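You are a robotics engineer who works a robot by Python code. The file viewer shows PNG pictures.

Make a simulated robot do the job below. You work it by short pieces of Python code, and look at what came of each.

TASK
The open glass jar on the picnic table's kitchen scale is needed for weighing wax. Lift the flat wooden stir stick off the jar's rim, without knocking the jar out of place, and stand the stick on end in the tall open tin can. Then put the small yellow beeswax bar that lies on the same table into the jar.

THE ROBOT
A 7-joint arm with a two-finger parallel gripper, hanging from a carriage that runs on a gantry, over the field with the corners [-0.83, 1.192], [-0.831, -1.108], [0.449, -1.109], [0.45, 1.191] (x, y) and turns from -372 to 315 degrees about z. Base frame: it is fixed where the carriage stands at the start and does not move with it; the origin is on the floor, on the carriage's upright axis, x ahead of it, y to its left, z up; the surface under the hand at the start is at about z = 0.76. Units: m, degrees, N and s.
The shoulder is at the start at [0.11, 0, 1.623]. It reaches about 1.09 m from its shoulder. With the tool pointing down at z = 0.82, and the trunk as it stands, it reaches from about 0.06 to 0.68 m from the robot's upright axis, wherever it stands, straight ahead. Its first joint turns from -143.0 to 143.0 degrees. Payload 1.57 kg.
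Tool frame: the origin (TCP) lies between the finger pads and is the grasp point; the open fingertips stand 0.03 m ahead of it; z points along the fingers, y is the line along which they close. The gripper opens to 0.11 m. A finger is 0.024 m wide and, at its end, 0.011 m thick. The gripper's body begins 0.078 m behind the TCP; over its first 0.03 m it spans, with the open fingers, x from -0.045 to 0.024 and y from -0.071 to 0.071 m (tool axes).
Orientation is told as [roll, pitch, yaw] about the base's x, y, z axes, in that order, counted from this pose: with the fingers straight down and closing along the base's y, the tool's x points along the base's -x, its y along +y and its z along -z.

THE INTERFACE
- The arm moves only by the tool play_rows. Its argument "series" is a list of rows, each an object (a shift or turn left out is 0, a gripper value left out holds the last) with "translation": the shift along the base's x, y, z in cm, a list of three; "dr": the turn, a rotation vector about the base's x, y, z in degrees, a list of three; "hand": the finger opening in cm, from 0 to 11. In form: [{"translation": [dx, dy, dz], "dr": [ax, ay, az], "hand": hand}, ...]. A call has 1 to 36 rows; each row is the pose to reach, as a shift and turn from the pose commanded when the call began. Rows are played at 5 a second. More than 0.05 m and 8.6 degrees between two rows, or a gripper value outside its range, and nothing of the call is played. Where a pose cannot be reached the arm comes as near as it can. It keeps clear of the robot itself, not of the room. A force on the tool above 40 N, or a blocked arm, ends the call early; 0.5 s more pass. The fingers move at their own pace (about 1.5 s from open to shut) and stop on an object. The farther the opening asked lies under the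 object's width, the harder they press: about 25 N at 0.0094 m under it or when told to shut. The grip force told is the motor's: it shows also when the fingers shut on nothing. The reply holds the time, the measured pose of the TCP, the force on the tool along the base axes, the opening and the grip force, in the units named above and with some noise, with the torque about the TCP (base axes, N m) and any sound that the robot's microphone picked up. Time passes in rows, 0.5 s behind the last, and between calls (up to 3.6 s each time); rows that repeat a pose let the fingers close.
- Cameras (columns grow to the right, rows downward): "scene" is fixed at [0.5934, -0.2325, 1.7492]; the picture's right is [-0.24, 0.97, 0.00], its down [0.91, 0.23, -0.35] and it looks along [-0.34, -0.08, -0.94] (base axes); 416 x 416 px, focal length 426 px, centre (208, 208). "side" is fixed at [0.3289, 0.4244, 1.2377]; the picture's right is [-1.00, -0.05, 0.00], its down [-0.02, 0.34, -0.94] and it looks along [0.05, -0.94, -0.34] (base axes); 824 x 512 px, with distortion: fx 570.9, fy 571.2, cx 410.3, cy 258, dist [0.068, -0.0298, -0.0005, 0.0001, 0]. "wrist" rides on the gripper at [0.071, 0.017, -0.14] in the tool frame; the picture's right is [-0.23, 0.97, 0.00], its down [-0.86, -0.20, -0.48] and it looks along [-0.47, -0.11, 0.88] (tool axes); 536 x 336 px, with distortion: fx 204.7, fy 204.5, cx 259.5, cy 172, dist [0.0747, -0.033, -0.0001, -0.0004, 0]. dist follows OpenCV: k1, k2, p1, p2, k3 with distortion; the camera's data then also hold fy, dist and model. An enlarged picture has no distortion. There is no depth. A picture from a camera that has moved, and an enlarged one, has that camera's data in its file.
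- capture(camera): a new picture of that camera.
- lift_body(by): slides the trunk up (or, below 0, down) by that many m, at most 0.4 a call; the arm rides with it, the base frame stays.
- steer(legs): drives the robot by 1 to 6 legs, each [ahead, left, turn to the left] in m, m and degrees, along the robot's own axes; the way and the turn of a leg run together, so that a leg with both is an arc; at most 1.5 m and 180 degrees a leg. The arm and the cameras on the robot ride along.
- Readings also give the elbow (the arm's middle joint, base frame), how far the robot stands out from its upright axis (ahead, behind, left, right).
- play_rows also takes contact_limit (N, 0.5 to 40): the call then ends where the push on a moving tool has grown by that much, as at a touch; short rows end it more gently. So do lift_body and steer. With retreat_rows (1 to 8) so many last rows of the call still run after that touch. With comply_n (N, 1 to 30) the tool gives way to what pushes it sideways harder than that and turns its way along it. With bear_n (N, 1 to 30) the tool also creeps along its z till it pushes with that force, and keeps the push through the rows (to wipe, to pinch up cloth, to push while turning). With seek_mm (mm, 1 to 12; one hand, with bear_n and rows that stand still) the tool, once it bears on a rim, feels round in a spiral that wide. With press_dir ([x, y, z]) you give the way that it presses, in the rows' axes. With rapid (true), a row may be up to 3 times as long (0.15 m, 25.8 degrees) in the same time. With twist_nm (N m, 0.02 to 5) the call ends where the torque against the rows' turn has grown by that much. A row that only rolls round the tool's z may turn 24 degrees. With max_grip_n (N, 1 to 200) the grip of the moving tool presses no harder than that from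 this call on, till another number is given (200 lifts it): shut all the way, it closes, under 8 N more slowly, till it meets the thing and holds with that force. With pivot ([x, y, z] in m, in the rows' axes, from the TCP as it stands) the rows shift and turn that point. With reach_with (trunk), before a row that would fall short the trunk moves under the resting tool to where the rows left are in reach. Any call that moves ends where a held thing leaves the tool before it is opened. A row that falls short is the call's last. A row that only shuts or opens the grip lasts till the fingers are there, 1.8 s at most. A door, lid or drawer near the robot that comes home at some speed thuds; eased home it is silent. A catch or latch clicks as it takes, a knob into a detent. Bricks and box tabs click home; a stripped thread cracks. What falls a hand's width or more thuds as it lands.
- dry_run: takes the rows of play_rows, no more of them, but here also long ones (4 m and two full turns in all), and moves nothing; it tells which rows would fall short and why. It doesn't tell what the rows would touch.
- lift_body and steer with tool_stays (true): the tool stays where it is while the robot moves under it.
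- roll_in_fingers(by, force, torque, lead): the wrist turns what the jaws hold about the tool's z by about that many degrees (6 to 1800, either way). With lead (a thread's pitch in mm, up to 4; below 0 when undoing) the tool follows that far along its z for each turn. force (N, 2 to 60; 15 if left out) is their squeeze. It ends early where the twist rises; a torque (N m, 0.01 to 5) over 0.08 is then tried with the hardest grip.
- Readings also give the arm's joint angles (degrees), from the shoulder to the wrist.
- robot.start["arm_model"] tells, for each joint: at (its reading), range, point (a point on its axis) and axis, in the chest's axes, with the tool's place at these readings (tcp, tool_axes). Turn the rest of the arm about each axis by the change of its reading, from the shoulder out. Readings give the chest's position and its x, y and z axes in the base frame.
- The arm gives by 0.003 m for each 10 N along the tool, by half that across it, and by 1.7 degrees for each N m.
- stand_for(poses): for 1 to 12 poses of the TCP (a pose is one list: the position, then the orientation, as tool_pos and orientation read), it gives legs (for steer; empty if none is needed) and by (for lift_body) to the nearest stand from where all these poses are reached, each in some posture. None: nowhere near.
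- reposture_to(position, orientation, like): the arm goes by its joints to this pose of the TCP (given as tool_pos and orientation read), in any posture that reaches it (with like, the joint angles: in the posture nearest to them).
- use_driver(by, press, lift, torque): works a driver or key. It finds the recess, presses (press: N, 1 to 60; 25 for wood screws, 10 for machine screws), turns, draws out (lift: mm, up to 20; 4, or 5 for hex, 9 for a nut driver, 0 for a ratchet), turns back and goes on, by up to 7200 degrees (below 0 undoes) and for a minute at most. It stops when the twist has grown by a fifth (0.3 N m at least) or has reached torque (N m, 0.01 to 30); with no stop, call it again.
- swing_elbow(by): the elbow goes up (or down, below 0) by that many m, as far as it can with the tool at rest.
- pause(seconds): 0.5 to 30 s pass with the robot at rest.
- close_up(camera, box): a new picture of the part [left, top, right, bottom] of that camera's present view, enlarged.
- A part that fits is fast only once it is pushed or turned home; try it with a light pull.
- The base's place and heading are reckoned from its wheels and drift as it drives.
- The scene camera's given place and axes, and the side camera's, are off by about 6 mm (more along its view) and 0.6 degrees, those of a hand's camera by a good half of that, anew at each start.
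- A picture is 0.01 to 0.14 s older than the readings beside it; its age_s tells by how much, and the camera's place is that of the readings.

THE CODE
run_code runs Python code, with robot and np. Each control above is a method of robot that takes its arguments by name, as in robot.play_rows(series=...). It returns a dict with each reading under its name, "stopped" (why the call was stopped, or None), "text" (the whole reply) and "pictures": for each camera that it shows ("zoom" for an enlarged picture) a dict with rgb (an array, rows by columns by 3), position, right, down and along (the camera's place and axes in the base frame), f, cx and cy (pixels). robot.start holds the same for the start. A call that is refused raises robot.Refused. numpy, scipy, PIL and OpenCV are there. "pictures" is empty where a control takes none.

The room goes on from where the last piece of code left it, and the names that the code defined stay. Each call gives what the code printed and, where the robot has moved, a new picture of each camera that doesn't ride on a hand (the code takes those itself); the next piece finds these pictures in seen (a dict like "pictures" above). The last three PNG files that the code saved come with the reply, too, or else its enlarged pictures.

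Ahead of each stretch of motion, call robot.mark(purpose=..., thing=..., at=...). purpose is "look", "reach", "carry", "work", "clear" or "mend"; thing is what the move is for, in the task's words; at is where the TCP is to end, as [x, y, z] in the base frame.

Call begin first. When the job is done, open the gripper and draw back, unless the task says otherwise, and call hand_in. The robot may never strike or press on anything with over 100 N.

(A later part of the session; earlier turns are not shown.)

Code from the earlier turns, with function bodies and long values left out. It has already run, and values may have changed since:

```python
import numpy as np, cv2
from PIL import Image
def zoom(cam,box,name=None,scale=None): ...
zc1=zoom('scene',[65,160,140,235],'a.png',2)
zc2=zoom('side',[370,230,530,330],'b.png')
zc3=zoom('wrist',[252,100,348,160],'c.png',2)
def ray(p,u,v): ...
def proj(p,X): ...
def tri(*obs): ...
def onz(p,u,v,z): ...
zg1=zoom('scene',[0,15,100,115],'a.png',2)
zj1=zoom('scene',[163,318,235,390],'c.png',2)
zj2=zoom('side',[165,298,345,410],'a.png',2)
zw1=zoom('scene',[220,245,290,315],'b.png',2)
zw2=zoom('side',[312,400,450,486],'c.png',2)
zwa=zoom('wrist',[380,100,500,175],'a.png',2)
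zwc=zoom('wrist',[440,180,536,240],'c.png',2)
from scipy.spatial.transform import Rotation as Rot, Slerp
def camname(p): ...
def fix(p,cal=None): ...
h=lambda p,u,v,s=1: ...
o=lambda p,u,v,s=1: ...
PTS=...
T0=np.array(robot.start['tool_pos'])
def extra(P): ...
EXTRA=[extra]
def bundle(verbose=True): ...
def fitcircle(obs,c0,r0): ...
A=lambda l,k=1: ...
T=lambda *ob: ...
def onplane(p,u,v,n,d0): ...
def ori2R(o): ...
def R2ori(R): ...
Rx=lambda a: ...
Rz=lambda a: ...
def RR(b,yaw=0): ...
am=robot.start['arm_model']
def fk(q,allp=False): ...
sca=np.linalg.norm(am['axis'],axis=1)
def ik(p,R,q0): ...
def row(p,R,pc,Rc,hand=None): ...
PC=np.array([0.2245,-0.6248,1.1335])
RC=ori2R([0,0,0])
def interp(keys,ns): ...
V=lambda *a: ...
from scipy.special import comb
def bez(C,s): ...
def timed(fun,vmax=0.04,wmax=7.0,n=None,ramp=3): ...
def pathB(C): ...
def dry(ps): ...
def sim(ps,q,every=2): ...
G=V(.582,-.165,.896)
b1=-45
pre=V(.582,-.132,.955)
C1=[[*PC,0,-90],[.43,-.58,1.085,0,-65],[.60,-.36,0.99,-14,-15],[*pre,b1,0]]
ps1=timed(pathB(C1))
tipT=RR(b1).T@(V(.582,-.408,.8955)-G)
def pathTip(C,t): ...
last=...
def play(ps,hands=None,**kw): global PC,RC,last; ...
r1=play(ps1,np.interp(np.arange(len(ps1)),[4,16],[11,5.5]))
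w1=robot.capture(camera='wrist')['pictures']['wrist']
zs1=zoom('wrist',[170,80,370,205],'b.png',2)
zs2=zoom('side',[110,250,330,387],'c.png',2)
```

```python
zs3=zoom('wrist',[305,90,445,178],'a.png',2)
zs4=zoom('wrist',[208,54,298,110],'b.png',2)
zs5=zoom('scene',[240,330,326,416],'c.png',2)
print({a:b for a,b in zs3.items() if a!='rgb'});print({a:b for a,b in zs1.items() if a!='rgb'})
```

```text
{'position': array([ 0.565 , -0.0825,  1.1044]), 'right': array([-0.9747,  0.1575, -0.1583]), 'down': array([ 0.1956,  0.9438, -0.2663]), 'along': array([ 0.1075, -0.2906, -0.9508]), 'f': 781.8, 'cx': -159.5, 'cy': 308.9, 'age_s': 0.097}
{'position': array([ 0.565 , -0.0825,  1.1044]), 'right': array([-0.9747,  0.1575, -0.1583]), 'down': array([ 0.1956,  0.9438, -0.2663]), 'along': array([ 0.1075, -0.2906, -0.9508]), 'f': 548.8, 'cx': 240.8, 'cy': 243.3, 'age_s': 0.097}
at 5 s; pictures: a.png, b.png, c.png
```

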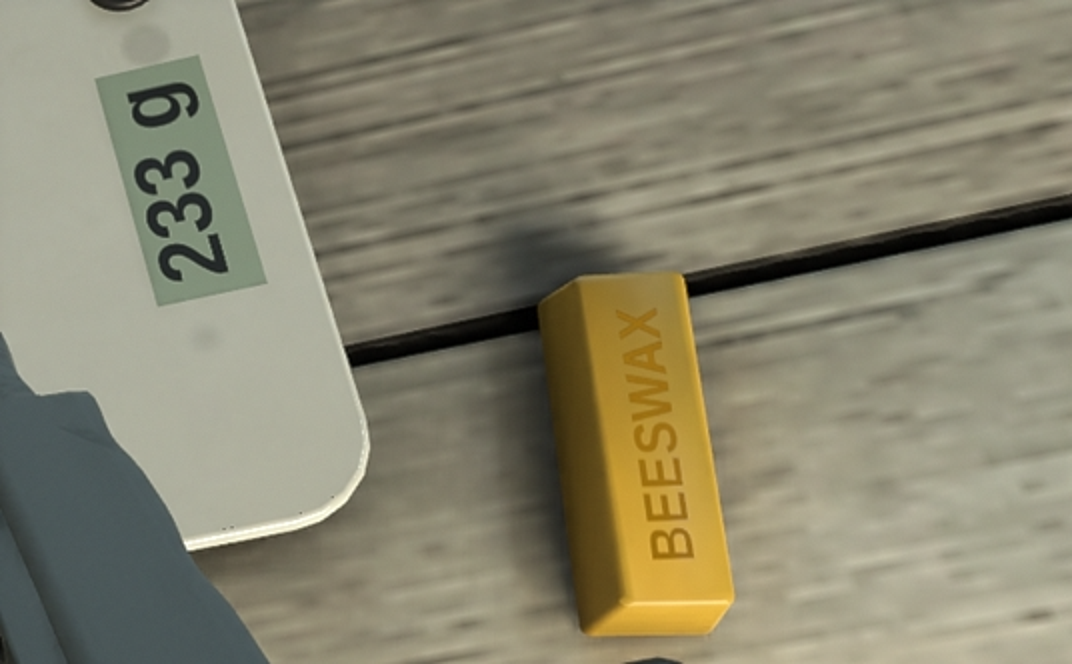

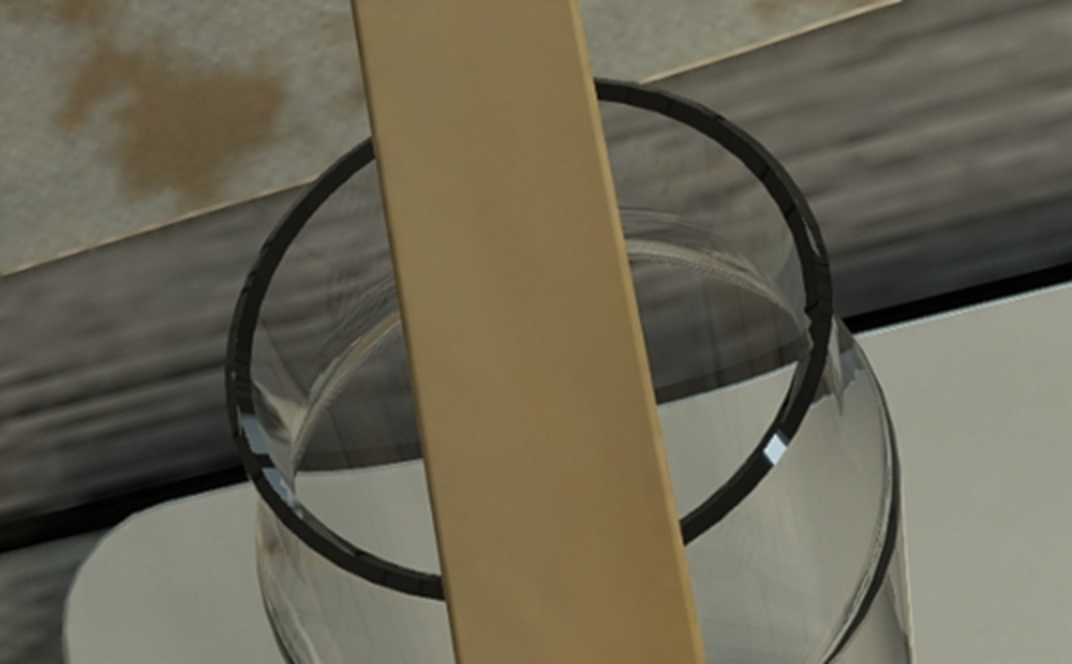

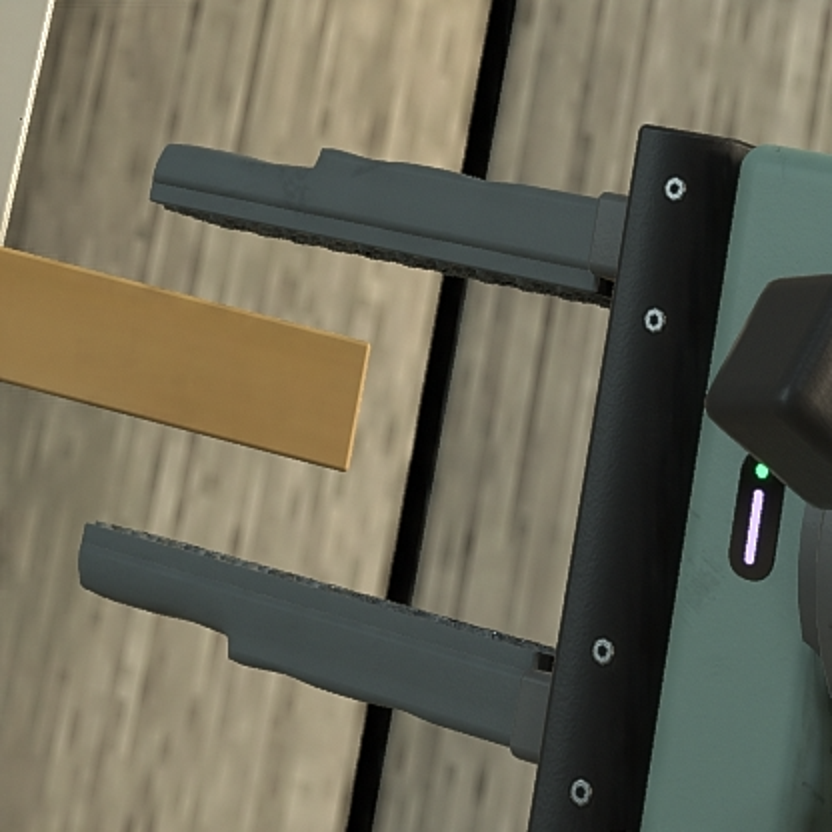

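```python
T1=np.array(r1['tool_pos']);R1=ori2R(r1['orientation']);Rs=ori2R(robot.start['orientation'])
PTS['d1'].append(h(zs3,199,55,1.5));PTS['d2'].append(h(zs3,95,79,1.5));PTS['d3'].append(h(zs3,268,283,1.5));PTS['d4'].append(h(zs3,159,307,1.5))
PTS['B1'].append(h(zs3,694,560,1.5));PTS['B2'].append(h(zs3,653,561,1.5))
PTS['cl2'].append(h(w1,1016,108,1))
PTS['ring1']=[h(zs2,512,118)]
PTS['q1']=[h(zs5,675,188),h(w1,755,389,.7)]
PTS['q2']=[h(zs5,654.5,320),h(w1,622,412,.7)]
PTS['q3']=[h(zs5,603,650.5),h(w1,336,464,.7)]
PTS['q4']=[h(zs5,581,792),h(w1,227,484,.7)]
PTS['tipB1']=[h(zs5,85,523,2),h(zs1,286,345,3)]
PTS['tipC1']=[h(zs5,150,201,2),h(zs1,625,270,3)]
PTS['u0']=[h(zg1,343,398)];PTS['u1']=[h(zs2,727,471)]
PTS['v0']=[h(zg1,234,377)];PTS['v1']=[h(zs2,561,468)]
def extra1(P):
    t1=lambda n:R1.T@(P[n]-T1);t0=lambda n:Rs.T@(P[n]-T0)
    r=list((t1('ring1')-t0('ring'))/.0007)+list((t1('u1')-t0('u0'))/.0007)+list((t1('v1')-t0('v0'))/.0007)
    r+=[(t1('q1')+t1('q4'))[1]/.001,(t1('q2')+t1('q3'))[1]/.001]
    r+=list((t1('tipB1')-[.012,-.0276,.03])/.0012)+list((t1('tipC1')-[.012,.0276,.03])/.0012)
    return r
EXTRA.append(extra1)
P=bundle()
canobs=[(zc1,A([(170,370),(395,167),(590,350),(360,552),(222,500),(530,484),(225,243),(540,222)],2)),(zc2,A([(286,142),(522,147),(402,103),(404,184.5)])),(zc3,A([(327,430),(565,193),(540,626),(745,271),(758,488),(380,562),(420,250)],2))]
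print('can',fitcircle(canobs,[.31,-.554,.87],.042))
print('jar inner',fitcircle([(zj1,A([(416,203),(412,581),(590,352),(236,422),(277,270),(555,507)],2)),(zj2,A([(524,205),(945,165),(574,255),(853,240),(872,101),(690,100)],2)),(zs4,A([(250,380),(375,160),(598,100),(806,300),(680,519),(441,575),(745,165)],2))],[.582,-.258,.893],.029))
for u,v in [(390,0),(492,0),(440,335),(558,335),(487,638),(611,616)]: print(onz(fix(zs1),u/2,v/2,P['sNm'][2]-.001))
wax={'tFm':[h(zw1,250,279),h(zw2,1003,228),h(zwa,562,181),h(zs3,684,272)],'tFp':[h(zw1,207,370),h(zw2,818,203),h(zwa,535,257),h(zs3,578,276)],'tNm':[h(zw1,607,437),h(zw2,818,658),h(zwa,838,168),h(zs3,735,601)],'tNp':[h(zw1,566,531),h(zw2,616,630),h(zwa,803,246),h(zs3,622,603)],'bFp':[h(zw1,189,397),h(zwa,481,248),h(zs3,537,303)],'bFm':[h(zw2,1031,345),h(zwa,515,157)],'bNp':[h(zw1,559,564),h(zw2,594,772),h(zs3,582,636)],'bNm':[h(zw2,838,812),h(zwa,803,147),h(zs3,711,635)]}
W={k:T(*v)[0] for k,v in wax.items()};print(W)
for u,v in [(85,523),(78,582),(95,600),(180,614),(228,635),(230,658),(300,679),(410,712),(510,743)]:
    n=R1[:,0];print(R1.T@(onplane(fix(zs5),u/2,v/2,n,n@T1+0.011)-T1))
```

```text
cost 17.775462986590618 84
scene [-0.0028  0.0037  0.0062] [-0.1524 -0.0454  0.2106]
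side [0.0027 0.0008 0.0137] [-0.3257 -0.076   0.0182]
wrist [ 0.0019  0.0035 -0.0003] [ 0.2592 -0.0124 -0.2078]
cl1 [ 0.2213 -0.4667  0.7647] [0.0004 0.0006 0.0009] [0.5, 0.4, 0.4]
cl2 [ 0.1659 -0.2987  0.7645] [0.0004 0.0006 0.0009] [0.6, 0.2, 0.5, 1.2]
cl3 [-0.0027 -0.3527  0.7652] [0.0006 0.0009 0.0011] [0.4, 0.2]
cl4 [ 0.0525 -0.5208  0.7644] [0.0006 0.001  0.0011] [0.2, 0.1]
d1 [ 0.4611 -0.2887  0.7783] [0.0004 0.0005 0.0008] [0.3, 0.2, 0.1, 0.2]
d2 [ 0.4849 -0.2886  0.7781] [0.0004 0.0005 0.0008] [0.1, 0.1, 0.2, 0.1]
d3 [ 0.461  -0.229   0.7783] [0.0003 0.0005 0.0008] [0.1, 0.2, 0.3, 0.1]
d4 [ 0.4848 -0.2288  0.7783] [0.0004 0.0005 0.0008] [0.2, 0.4, 0.4, 0.4]
sNm [ 0.5668 -0.1097  0.898 ] [0.0004 0.0007 0.0008] [0.4, 0.6, 0.3]
sNp [ 0.5902 -0.1092  0.8981] [0.0005 0.0007 0.0008] [1.0, 1.0, 0.4]
sFm [ 0.5669 -0.4091  0.8973] [0.0006 0.0008 0.0009] [0.3, 0.4]
sFp [ 0.5906 -0.4083  0.8978] [0.0006 0.0008 0.0009] [0.6, 0.6]
B1 [ 0.3961 -0.1513  0.7759] [0.0003 0.0005 0.0008] [0.6, 0.4, 0.1, 0.9]
B2 [ 0.4037 -0.1526  0.7759] [0.0003 0.0005 0.0008] [0.2, 0.3, 0.0, 0.6]
scrA [ 0.2172 -0.5526  1.2053] [0.0006 0.0006 0.0009] [0.1, 0.2]
scrB [ 0.2301 -0.5524  1.2053] [0.0006 0.0006 0.0009] [0.1, 0.2]
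ring [ 0.2199 -0.5931  1.2657] [0.0006 0.0006 0.001 ] [0.2, 0.1]
tipA [ 0.2357 -0.6806  1.1032] [0.0006 0.0007 0.0008] [1.4, 1.4, 2.5]
tipB [ 0.2126 -0.6811  1.1027] [0.0007 0.0008 0.0009] [0.6, 1.9]
tipC [ 0.2122 -0.5687  1.1031] [0.0007 0.0007 0.0011] [0.8]
ring1 [ 0.5501 -0.0399  1.0525] [0.0005 0.0011 0.0009] [0.2]
q1 [ 0.536  -0.0857  1.0334] [0.0004 0.0006 0.0012] [0.1, 0.0]
q2 [ 0.5567 -0.0856  1.0333] [0.0003 0.0006 0.0014] [0.3, 0.2]
q3 [ 0.6071 -0.0854  1.0331] [0.0004 0.0007 0.0011] [0.0, 0.0]
q4 [ 0.6279 -0.0854  1.0328] [0.0004 0.0007 0.001 ] [0.4, 0.2]
tipB1 [ 0.6103 -0.1598  0.9426] [0.0005 0.0007 0.001 ] [0.5, 1.3]
tipC1 [ 0.5538 -0.1598  0.9429] [0.0005 0.0006 0.001 ] [0.3, 1.4]
u0 [ 0.2483 -0.5776  1.2224] [0.0018 0.0017 0.0029] [0.0]
u1 [ 0.535  -0.0503  1.0025] [0.0015 0.0032 0.0015] [0.0]
v0 [ 0.2481 -0.5988  1.2215] [0.0018 0.0018 0.0029] [0.0]
v1 [ 0.5562 -0.0512  1.0019] [0.0016 0.0032 0.0015] [0.0]
can (array([ 0.309 , -0.5549,  0.8726,  0.0416]), np.float64(1.1355194689708656))
jar inner (array([ 0.5788, -0.2585,  0.8938,  0.0292]), np.float64(1.584379088675403))
[ 0.5898 -0.2623  0.897 ]
[ 0.5668 -0.2556  0.897 ]
[ 0.5905 -0.177   0.897 ]
[ 0.5666 -0.1715  0.897 ]
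[ 0.5907 -0.1131  0.897 ]
[ 0.5668 -0.1129  0.897 ]
{'tFm': array([ 0.378 , -0.2129,  0.7753]), 'tFp': array([ 0.3982, -0.2168,  0.7755]), 'tNm': array([ 0.3913, -0.1411,  0.7756]), 'tNp': array([ 0.4116, -0.145 ,  0.7755]), 'bFp': array([ 0.4002, -0.2193,  0.7593]), 'bFm': array([ 0.3753, -0.2141,  0.7591]), 'bNp': array([ 0.4144, -0.143 ,  0.7596]), 'bNm': array([ 0.3896, -0.1382,  0.7599])}
[ 0.011  -0.0287  0.0303]
[ 0.011  -0.0385  0.0292]
[ 0.011  -0.0405  0.0247]
[ 0.011  -0.0387  0.0056]
[ 0.011  -0.0397 -0.0054]
[ 0.011  -0.0431 -0.0067]
[ 0.011  -0.043  -0.0219]
[ 0.011  -0.0428 -0.0448]
[ 0.011  -0.0428 -0.0647]
at 5 s; pictures: none, as the robot has not moved
```

```python
PC=PC+V(-.0001,.0008,.0006)
G=V(.5787,-.167,.896);CAN=V(.309,-.5549,.8726);JAR=V(.5788,-.2585,.8938)
ps=timed(pathB([[*PC,-45,0],[G[0],-.15,.922,-45,0],[*G,-45,0]]),vmax=0.018,ramp=2)
robot.mark(purpose='reach',thing='flat wooden stir stick',at=G.tolist())
r2=play(ps+[ps[-1]],list(np.linspace(5.5,4.4,len(ps)))+[0],max_grip_n=20)
zz=zoom('wrist',[170,40,370,205],'b.png',2)
zz2=zoom('side',[130,280,370,430],'c.png',2)
```

```text
clock: 7.9
tool_pos: [0.5781, -0.1675, 0.895]
orientation: [-0.1, 45.0, 89.9]
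contact_force: [-0.2, 0.1, -0.1]
ft_torque: [0.02, -0.01, -0.02]
opening: 0.0235
grip_force: 19.4
joint angles: [-44.8, 24.4, 23.9, -12.3, -53.9, -13.9, -46.1]
elbow: [0.4834, 0.0865, 1.2696]
joints allow a turn about the tool's z of: [240.0, -140.0]
trunk travel left (down, up): [-0.476, 0.119]
robot x, y, heading: [-0.002, -0.0011, -0.2]
stands out: [0.643, 0.14, 0.194, 0.197]
chest position: [0.0001, -0.0008, 1.5343]
chest axes: [[1.0, 0.0, 0.0001], [0.0, 1.0, -0.0001], [-0.0001, 0.0001, 1.0]]
err [-0.0006 -0.0005 -0.001 ] [-0.0001 -0.0707 -0.0293]
at 8 s; pictures: scene, side, b.png, c.png
```

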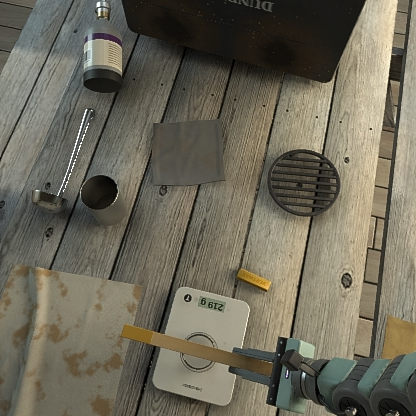

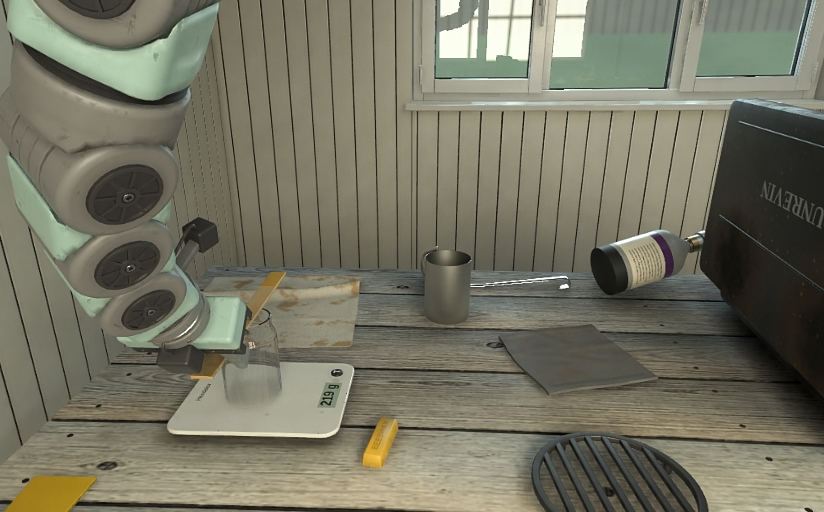

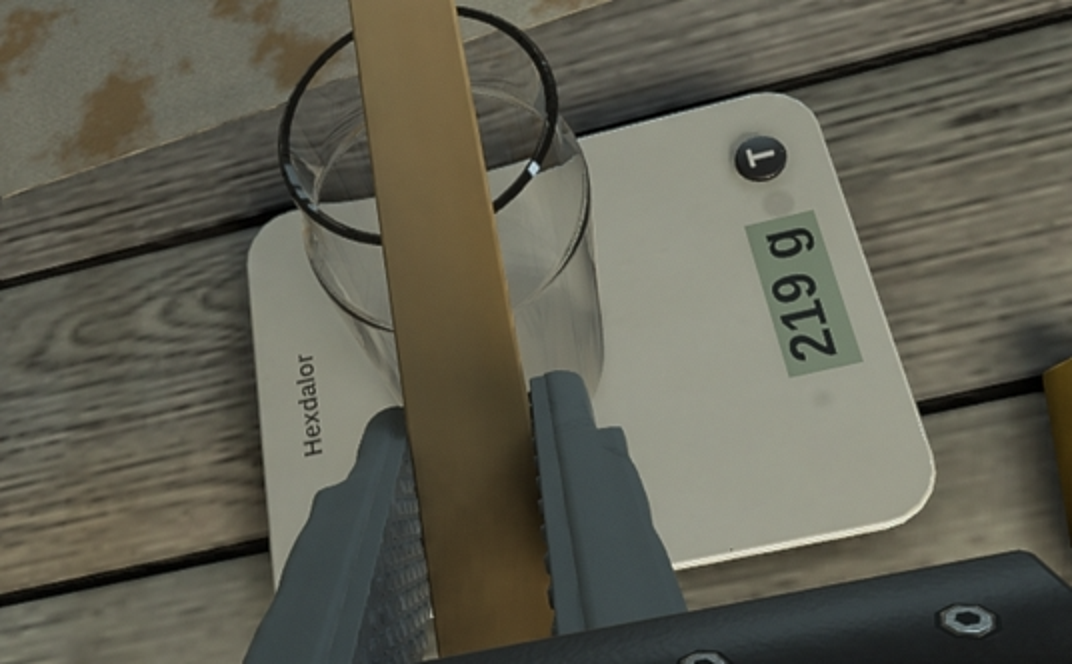

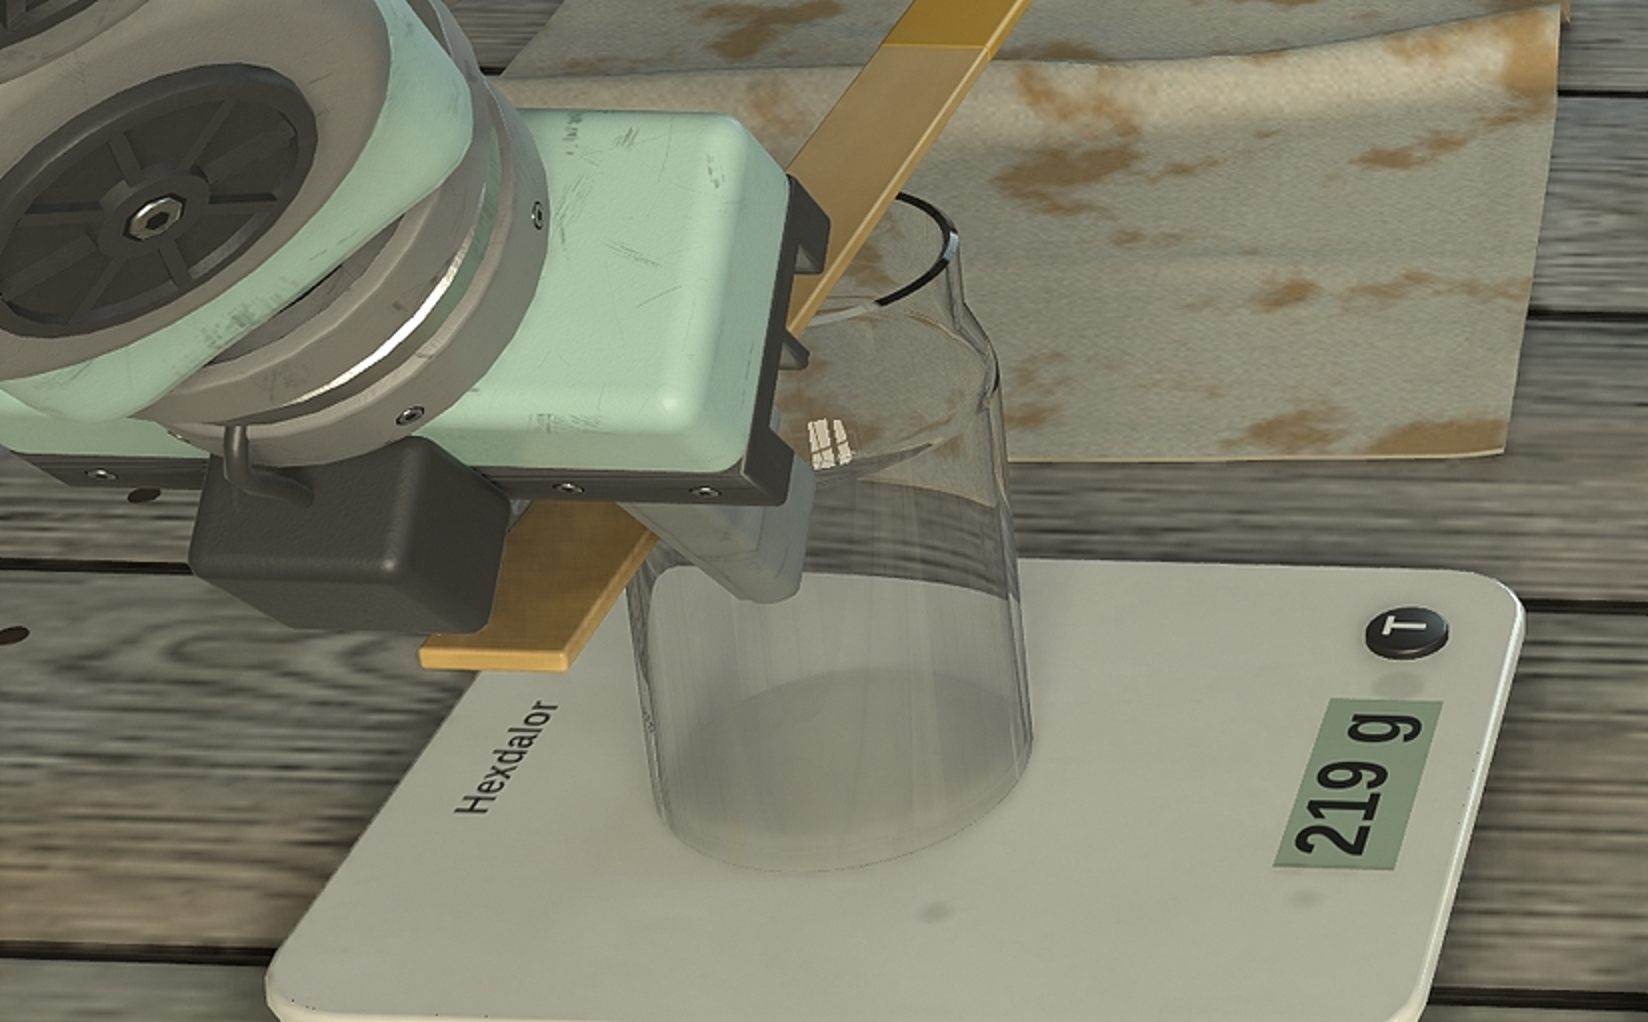

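```python
PC=PC+V(-.0003,-.0003,-.0005)
tip0=V(.578,-.409,.8965)
tipT=RC.T@(tip0-PC)
yc=-90
C2=[[*tip0,-45,0],[.578,-.409,.96,-45,0],[.578,-.43,1.0,-45,0],[.52,-.56,.95,0,-30],[.33,-.555,.95,36,yc+5],[.312,-.555,.90,38,yc]]
ps2=timed(pathTip(C2,tipT),vmax=0.035,wmax=6.5)
d=dry(ps2+[(ps2[-1][0]-V(.025,0,.14),ps2[-1][1])]);print(len(ps2),d)
if d.startswith('every'):
    robot.mark(purpose='carry',thing='flat wooden stir stick',at=(ps2[-1][0]-V(.025,0,.138)).tolist())
    r3=play(ps2)
    zk1=zoom('side',[330,130,570,330],'a.png',2)
    zk2=zoom('wrist',[180,0,340,100],'b.png',2)
```

```text
24 would fall short: row 20, 21, 22, 23, 24, 25 (row 20: joint 2, 3 at its end (1 is at the shoulder); short by 0.011 m and 2.0 degrees; another posture of the arm reaches the last pose; with reach_with the robot looks for a place from which the rows are in reach)
at 8 s; pictures: scene, side
```

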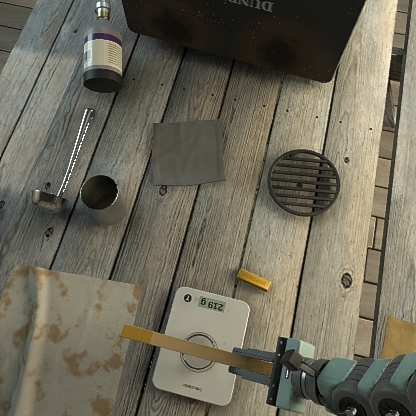

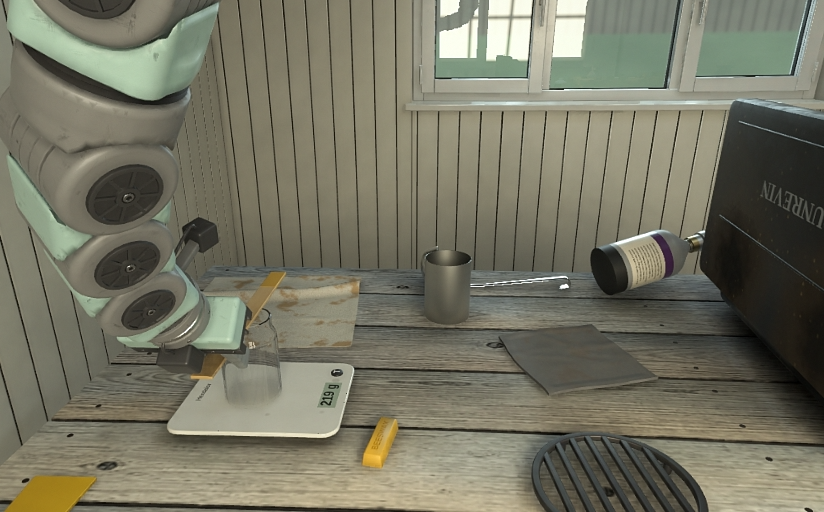

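```python
def carry(yc,bf=38):
    u=Rz(yc)@V(0,1,0)
    C2=[[*tip0,-45,0],[.578,-.409,.96,-45,0],[.578,-.43,.99,-45,0],[.52,-.56,.94,0,-25],[.33,-.56,.94,bf-2,yc+5],[*(CAN+0.006*u+V(0,0,.025)),bf,yc]]
    ps2=timed(pathTip(C2,tipT),vmax=0.035,wmax=6.5)
    ins=[(ps2[-1][0]+s*(0.015*u-V(0,0,.138)),ps2[-1][1]) for s in (.25,.5,.75,1)]
    return ps2,ins
for yc in(-85,-80,-70,-60,-50):
    ps2,ins=carry(yc)
    print(yc,len(ps2),dry(ps2+ins+[(ins[-1][0]-0.08*ins[-1][1][:,2],ins[-1][1])]))
    if yc in(-80,-70,-60): sim(ps2+ins,r2['joint angles'],4)
```

```text
-85 23 would fall short: row 15, 16, 17, 18, 19, 20, 21, 22, 23, 24, 25, 26, 27, 28 (row 15: joint 5, 6 at its end (1 is at the shoulder); short by 0.019 m and 4.0 degrees; another posture of the arm reaches the last pose; with reach_with the robot looks for a place from which the rows are in reach)
-80 23 would fall short: row 15, 16, 17, 18, 19, 20, 21, 22, 23, 24, 25, 26, 27, 28 (row 15: joint 5, 6 at its end (1 is at the shoulder); short by 0.01 m and 2.0 degrees; another posture of the arm reaches the last pose; with reach_with the robot looks for a place from which the rows are in reach)
   4 [ 0.584 -0.192  0.975] [-34.  71.  37. -44. -45. -41. -51.] 0.0 d 0.495
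   8 [ 0.594 -0.276  1.061] [ -7.  94.  33. -47. -30. -48. -77.] 0.0 d 0.491
   12 [ 0.571 -0.377  1.117] [ 14. 101.  33. -36.  -8. -63. -98.] 0.0 d 0.519
   16 [ 0.501 -0.475  1.149] [  31.  102.   38.  -29.    9.  -75. -108.] 0.0 d 0.535
   20 [ 0.39  -0.54   1.153] [  44.   99.   49.  -31.   24.  -78. -118.] 0.0 d 0.524
   24 [ 0.349 -0.548  1.103] [  48.   90.   53.  -33.   36.  -76. -126.] 0.0 d 0.521
   27 [ 0.36  -0.546  0.999] [  52.   72.   42.  -22.   51.  -75. -127.] 0.0 d 0.561
-70 22 would fall short: row 15, 16, 17, 18, 19, 20, 21, 22, 23, 24, 25, 26, 27 (row 15: joint 5, 6 at its end (1 is at the shoulder); short by 0.019 m and 4.0 degrees; another posture of the arm reaches the last pose; with reach_with the robot looks for a place from which the rows are in reach)
   4 [ 0.583 -0.192  0.975] [-34.  71.  37. -45. -46. -41. -51.] 0.0 d 0.493
   8 [ 0.588 -0.278  1.063] [ -6.  95.  34. -49. -30. -46. -79.] 0.0 d 0.485
   12 [ 0.556 -0.382  1.121] [  16.  103.   35.  -39.   -7.  -62. -103.] 0.0 d 0.511
   16 [ 0.476 -0.48   1.152] [  34.  102.   39.  -30.   11.  -77. -115.] 0.0 d 0.533
   20 [ 0.365 -0.539  1.149] [  49.   97.   46.  -29.   26.  -84. -125.] 0.0 d 0.533
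   24 [ 0.35  -0.54   1.068] [  52.   83.   44.  -25.   39.  -82. -130.] 0.0 d 0.549
   26 [ 0.357 -0.538  0.999] [  56.   71.   36.  -15.   46.  -81. -128.] 0.0 d 0.576
-60 21 would fall short: row 12, 13, 14, 15, 16, 17, 18, 19, 20, 21, 22, 23, 24, 25, 26 (row 12: joint 3, 6 at its end (1 is at the shoulder); short by 0.035 m and 7.0 degrees; another posture of the arm reaches the last pose; with reach_with the robot looks for a place from which the rows are in reach)
   4 [ 0.583 -0.193  0.977] [-34.  71.  38. -45. -46. -40. -51.] 0.0 d 0.492
   8 [ 0.581 -0.283  1.068] [ -5.  97.  35. -51. -30. -44. -81.] 0.0 d 0.478
   12 [ 0.538 -0.39   1.127] [  18.  104.   36.  -41.   -5.  -62. -109.] 0.0 d 0.505
   16 [ 0.446 -0.488  1.155] [  39.  101.   39.  -29.   14.  -82. -123.] 0.0 d 0.535
   20 [ 0.347 -0.536  1.143] [  53.   94.   42.  -24.   27.  -92. -130.] 0.0 d 0.548
   24 [ 0.351 -0.531  1.034] [  57.   76.   34.  -14.   39.  -89. -131.] 0.0 d 0.576
   25 [ 0.354 -0.53   0.999] [  59.   70.   30.   -7.   42.  -89. -129.] 0.0 d 0.589
-50 21 would fall short: row 7, 8, 9, 10, 11, 12, 13, 14, 15, 16, 17, 18, 19, 20, 21, 22, 23, 24, 25, 26 (row 7: joint 3, 4 at its end (1 is at the shoulder); short by 0.011 m and 2.0 degrees; the last pose is in reach with the trunk moved by -0.05 m; with reach_with the robot looks for a place from which the rows are in reach)
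at 8 s; pictures: scene, side
```

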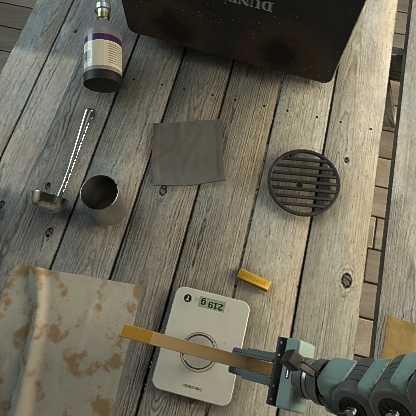

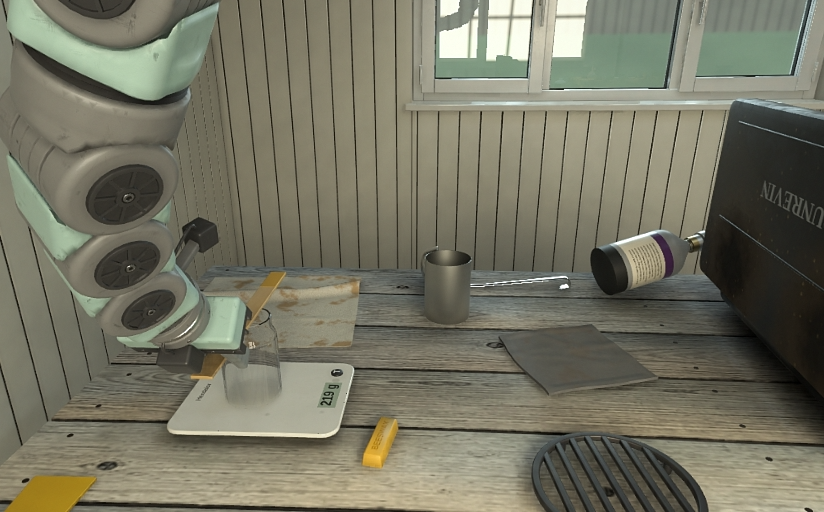

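```python
def carry(yc,bf=38,y2=-10,y3=-45,z2=.97,yy=-.46):
    u=Rz(yc)@V(0,1,0)
    C2=[[*tip0,-45,0],[.578,-.409,.96,-45,0],[.578,yy,z2,-40,y2],[.52,-.58,.93,0,y3],[.33,-.565,.935,bf-2,yc+5],[*(CAN+0.006*u+V(0,0,.025)),bf,yc]]
    ps2=timed(pathTip(C2,tipT),vmax=0.035,wmax=6.5)
    ins=[(ps2[-1][0]+s*(0.015*u-V(0,0,.138)),ps2[-1][1]) for s in (.25,.5,.75,1)]
    return ps2,ins
dd=lambda p,R:(lambda w:np.hypot(np.hypot(w[0]-.11,w[1])-.085,1.445-w[2]))(p-0.233*R[:,2])
for yc in(-85,-80,-75,-70):
  for y2,y3 in[(-10,-45),(-20,-55)]:
    ps2,ins=carry(yc,38,y2,y3)
    print(yc,y2,y3,len(ps2),dry(ps2+ins+[(ins[-1][0]-0.08*ins[-1][1][:,2],ins[-1][1])])[:150])
    print('    ',np.round([dd(*x) for x in ps2[::2]],3),max((p-.233*R[:,2])[0] for p,R in ps2))
```

```text
-85 -10 -45 23 would fall short: row 21, 22, 23 (row 21: joint 2, 3 at its end (1 is at the shoulder); short by 0.018 m and 3.0 degrees; another posture of the arm r
     [0.537 0.521 0.523 0.534 0.547 0.558 0.562 0.559 0.548 0.531 0.512 0.503] 0.6632082095485685
-85 -20 -55 24 would fall short: row 22, 23, 24 (row 22: joint 2, 3 at its end (1 is at the shoulder); short by 0.025 m and 4.0 degrees; another posture of the arm r
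     [0.538 0.531 0.545 0.56  0.573 0.58  0.579 0.571 0.557 0.539 0.519 0.505] 0.6923116717466584
-80 -10 -45 23 every row is in reach
     [0.538 0.521 0.522 0.532 0.543 0.553 0.557 0.555 0.547 0.534 0.519 0.512] 0.660257627399094
-80 -20 -55 23 every row is in reach
     [0.538 0.531 0.545 0.56  0.571 0.575 0.572 0.563 0.549 0.533 0.519 0.512] 0.6897383301466549
-75 -10 -45 23 every row is in reach
     [0.538 0.521 0.521 0.529 0.539 0.548 0.552 0.551 0.545 0.537 0.527 0.521] 0.6573180610151305
-75 -20 -55 23 every row is in reach
     [0.538 0.531 0.544 0.558 0.567 0.571 0.567 0.558 0.547 0.536 0.526 0.521] 0.6871138717219565
-70 -10 -45 22 every row is in reach
     [0.537 0.521 0.52  0.528 0.537 0.544 0.547 0.546 0.542 0.537 0.532] 0.6543858660215931
-70 -20 -55 23 every row is in reach
     [0.538 0.531 0.543 0.556 0.564 0.566 0.562 0.554 0.546 0.538 0.533 0.53 ] 0.6844855718884532
at 8 s; pictures: scene, side
```

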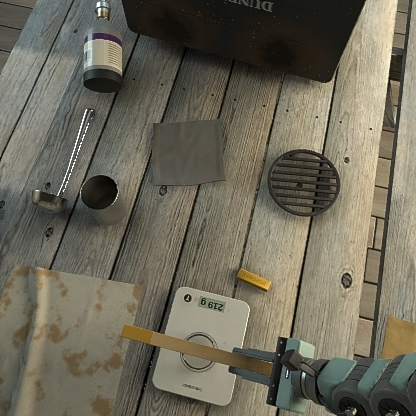

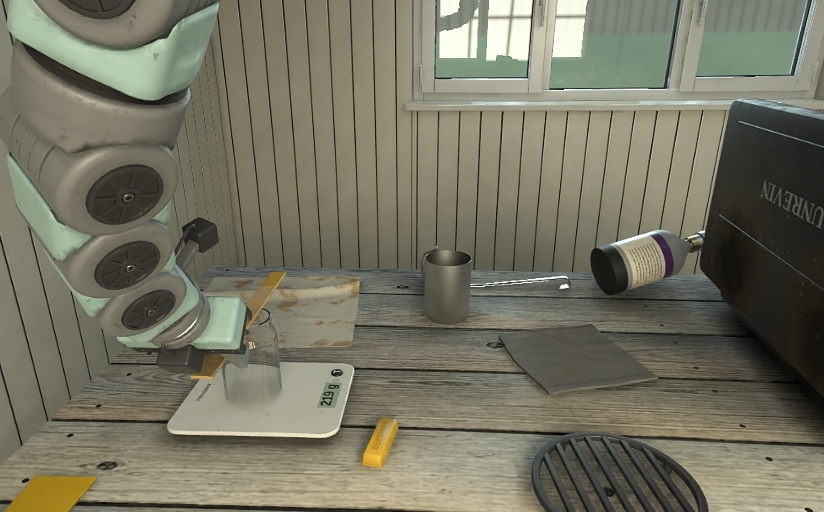

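```python
print('table end',onz(fix(w1),136,150,.76),onz(fix(zwc),353,303,.76))
yc=-75
ps2,ins=carry(yc)
body=np.array([[x,y,z] for x in(-.048,.024) for y in(-.071,.071) for z in(-.078,-.135)]+[[.095,.03,-.155],[.095,0,-.155]])
mx=max((p+body@R.T)[:,0].max() for p,R in ps2);print('max x',mx)
print([(p+R@tipT).round(3).tolist() for p,R in ps2])
if mx<0.75:
    robot.mark(purpose='carry',thing='flat wooden stir stick',at=ins[-1][0].tolist())
    r3=play(ps2)
    zk1=zoom('side',[330,130,570,330],'a.png',2)
    zk2=zoom('scene',[20,140,140,260],'b.png',2)
    w3=robot.capture(camera='wrist')['pictures']['wrist']
    Image.fromarray(w3['rgb']).resize((1072,672),Image.LANCZOS).save('c.png')
```

```text
table end [ 0.8382 -0.2798  0.76  ] [0.8388 0.0658 0.76  ]
max x 0.725876602014241
[[0.578, -0.409, 0.905], [0.578, -0.412, 0.919], [0.576, -0.422, 0.934], [0.57, -0.437, 0.944], [0.562, -0.453, 0.948], [0.553, -0.467, 0.949], [0.543, -0.479, 0.949], [0.532, -0.491, 0.948], [0.52, -0.502, 0.947], [0.507, -0.512, 0.945], [0.493, -0.521, 0.943], [0.479, -0.529, 0.941], [0.463, -0.536, 0.938], [0.447, -0.542, 0.936], [0.431, -0.548, 0.933], [0.414, -0.552, 0.93], [0.396, -0.556, 0.927], [0.379, -0.558, 0.924], [0.361, -0.559, 0.92], [0.342, -0.559, 0.915], [0.328, -0.557, 0.909], [0.319, -0.555, 0.903], [0.315, -0.553, 0.898]]
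clock: 13.0
tool_pos: [0.344, -0.5465, 1.1366]
orientation: [-0.4, -38.0, 15.6]
contact_force: [0.1, -0.5, -0.2]
ft_torque: [-0.04, -0.01, -0.03]
opening: 0.0235
grip_force: 19.7
joint angles: [34.9, 34.4, 36.1, -6.2, 20.0, -29.8, -123.5]
elbow: [0.1929, -0.3995, 1.4643]
joints allow a turn about the tool's z of: [290.0, -50.0]
trunk travel left (down, up): [-0.476, 0.119]
robot x, y, heading: [-0.002, -0.0011, -0.2]
stands out: [0.375, 0.14, 0.106, 0.645]
chest position: [0.0006, 0.0007, 1.5371]
chest axes: [[1.0, 0.0001, 0.0], [-0.0001, 1.0, 0.0001], [0.0, -0.0001, 1.0]]
err [-0.0003 -0.0006 -0.0008] [-0.304  -0.0832  0.3537]
at 13 s; pictures: scene, side, a.png, b.png, c.png
```

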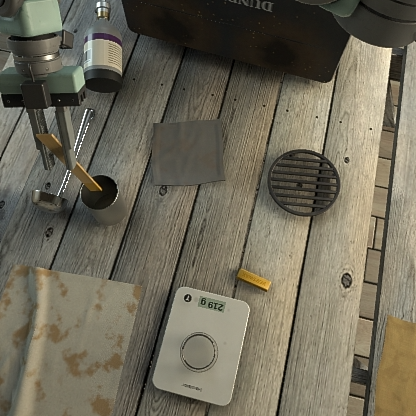

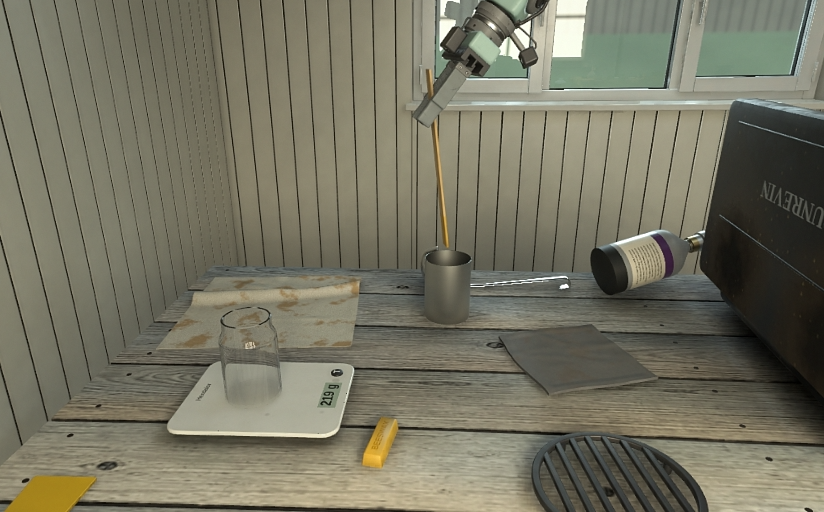

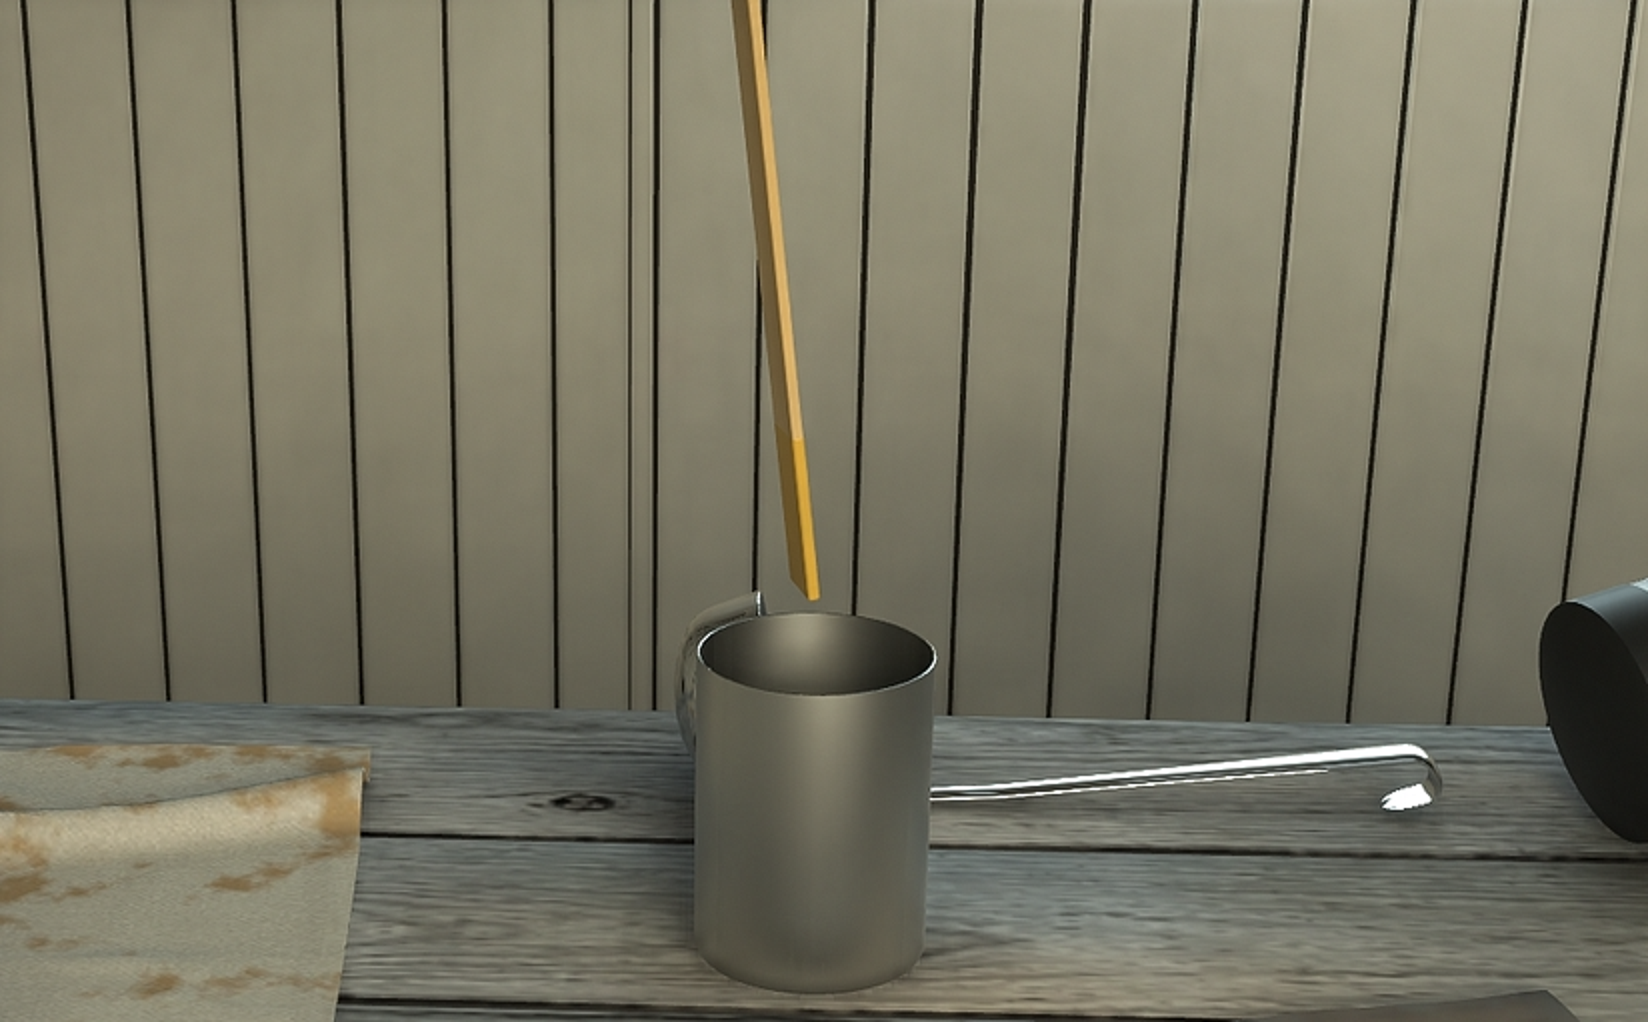

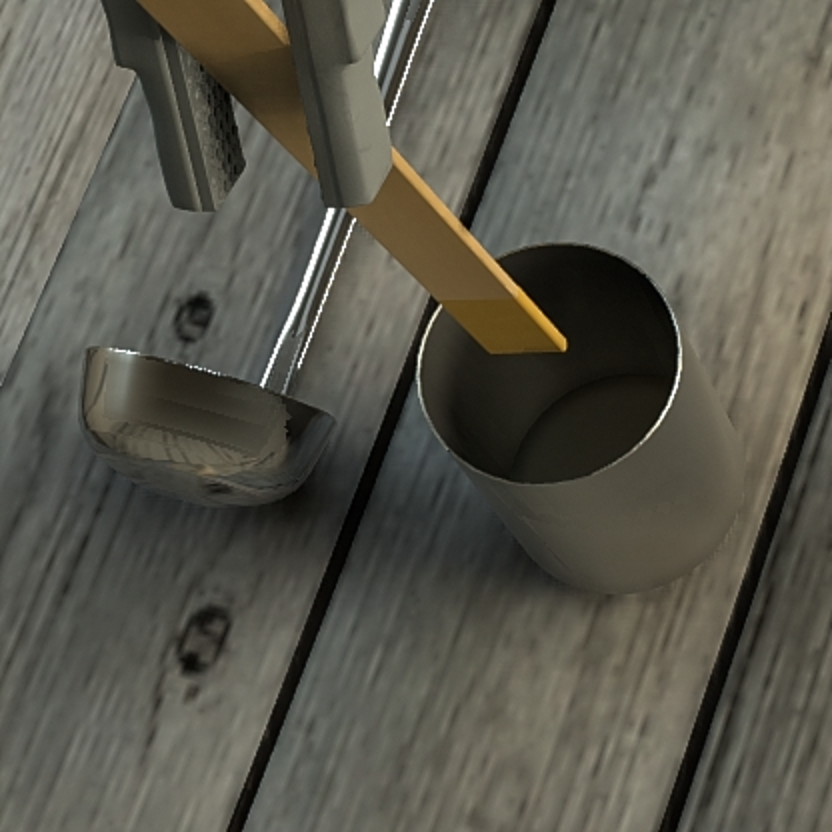

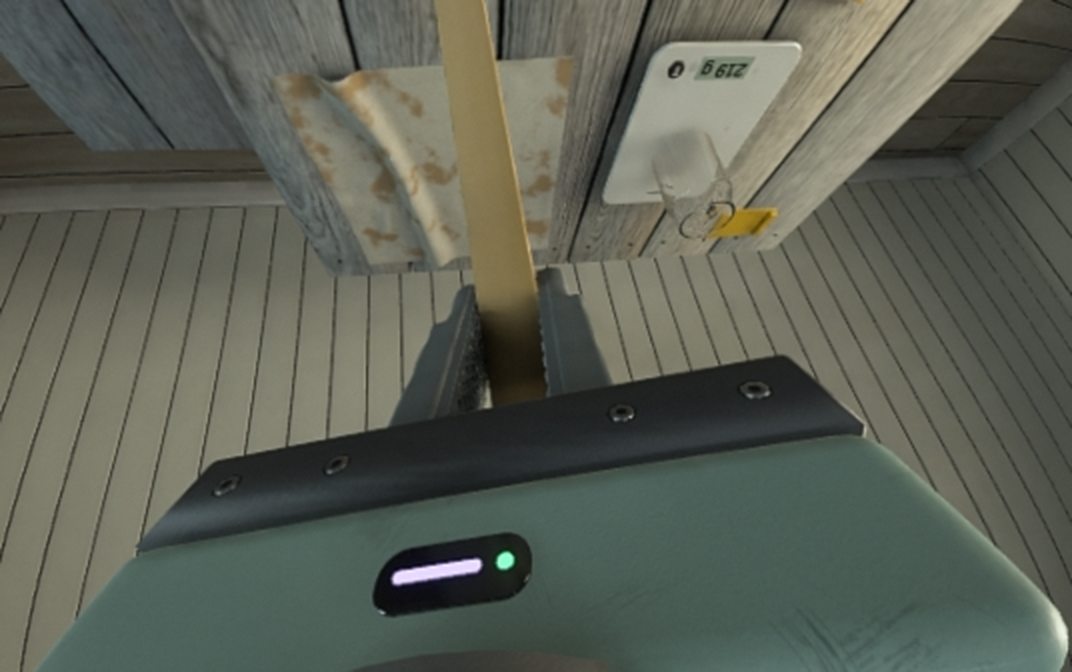

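```python
ta=T(h(zk2,564,350),h(zk1,814,599));tb=T(h(zk2,491,352),h(zk1,796,579));print(ta,tb)
tip=(ta[0]+tb[0])/2;print(tip,PC+RC@tipT)
assert np.linalg.norm(tip-(PC+RC@tipT))<0.005
u=Rz(yc)@V(0,1,0)
foot=CAN+0.0195*u;foot[2]=0.772
D=foot-tip
ps=timed(pathB([[*PC,38,yc],[*(PC+V(.3*D[0],.3*D[1],.5*D[2])),38,yc],[*(PC+V(D[0],D[1],.85*D[2])),38,yc],[*(PC+D),38,yc]]),vmax=0.03,ramp=2)
r4=play(ps)
if r4['stopped'] is None:
    r5=play([(PC-V(0,0,z),RC) for z in(.003,.006,.008,.0095,.011,.0125,.014)],contact_limit=2.0)
zk1=zoom('side',[330,130,570,330],'a.png',2)
zk2=zoom('scene',[30,150,140,260],'b.png',2)
```

```text
(array([ 0.3112, -0.5434,  0.8962]), [0.0007, 0.0007]) (array([ 0.3172, -0.5652,  0.8959]), [0.0007, 0.0007])
[ 0.3142 -0.5543  0.896 ] [ 0.3148 -0.5533  0.8976]
clock: 14.7
tool_pos: [0.3588, -0.5412, 1.0112]
orientation: [0.1, -38.1, 15.1]
contact_force: [0.1, 0.6, -0.2]
ft_torque: [0.0, 0.02, -0.02]
opening: 0.0235
grip_force: 19.7
joint angles: [46.2, 28.2, 25.4, -7.1, 40.0, -26.2, -127.9]
elbow: [0.1986, -0.4176, 1.3691]
joints allow a turn about the tool's z of: [300.0, -80.0]
trunk travel left (down, up): [-0.476, 0.119]
robot x, y, heading: [-0.002, -0.0011, -0.2]
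stands out: [0.391, 0.14, 0.107, 0.641]
chest position: [0.0006, 0.0006, 1.5372]
chest axes: [[1.0, 0.0, 0.0001], [0.0, 1.0, 0.0], [-0.0001, 0.0, 1.0]]
err [ 0.0008  0.0002 -0.0022] [ 0.102  -0.0761  0.1616]
clock: 16.4
tool_pos: [0.3574, -0.5409, 1.0047]
orientation: [0.1, -38.0, 14.8]
contact_force: [-0.6, 0.2, 0.1]
ft_torque: [0.03, 0.0, -0.03]
opening: 0.0235
grip_force: 19.4
joint angles: [47.0, 27.6, 24.7, -6.8, 41.3, -26.3, -127.6]
elbow: [0.2, -0.4164, 1.3591]
joints allow a turn about the tool's z of: [300.0, -80.0]
trunk travel left (down, up): [-0.475, 0.12]
robot x, y, heading: [-0.002, -0.0011, -0.2]
stands out: [0.39, 0.14, 0.107, 0.641]
chest position: [0.0005, 0.0006, 1.5372]
chest axes: [[1.0, 0.0, 0.0], [0.0, 1.0, 0.0], [0.0, 0.0, 1.0]]
stopped in row 6: the force on the tool changed by as much as was asked; the commanded pose now lies on the row's line, as far along as the tool got
err [-0.0006  0.0005  0.0053] [ 0.0762  0.0203 -0.1384]
at 16 s; pictures: scene, side, a.png, b.png
```

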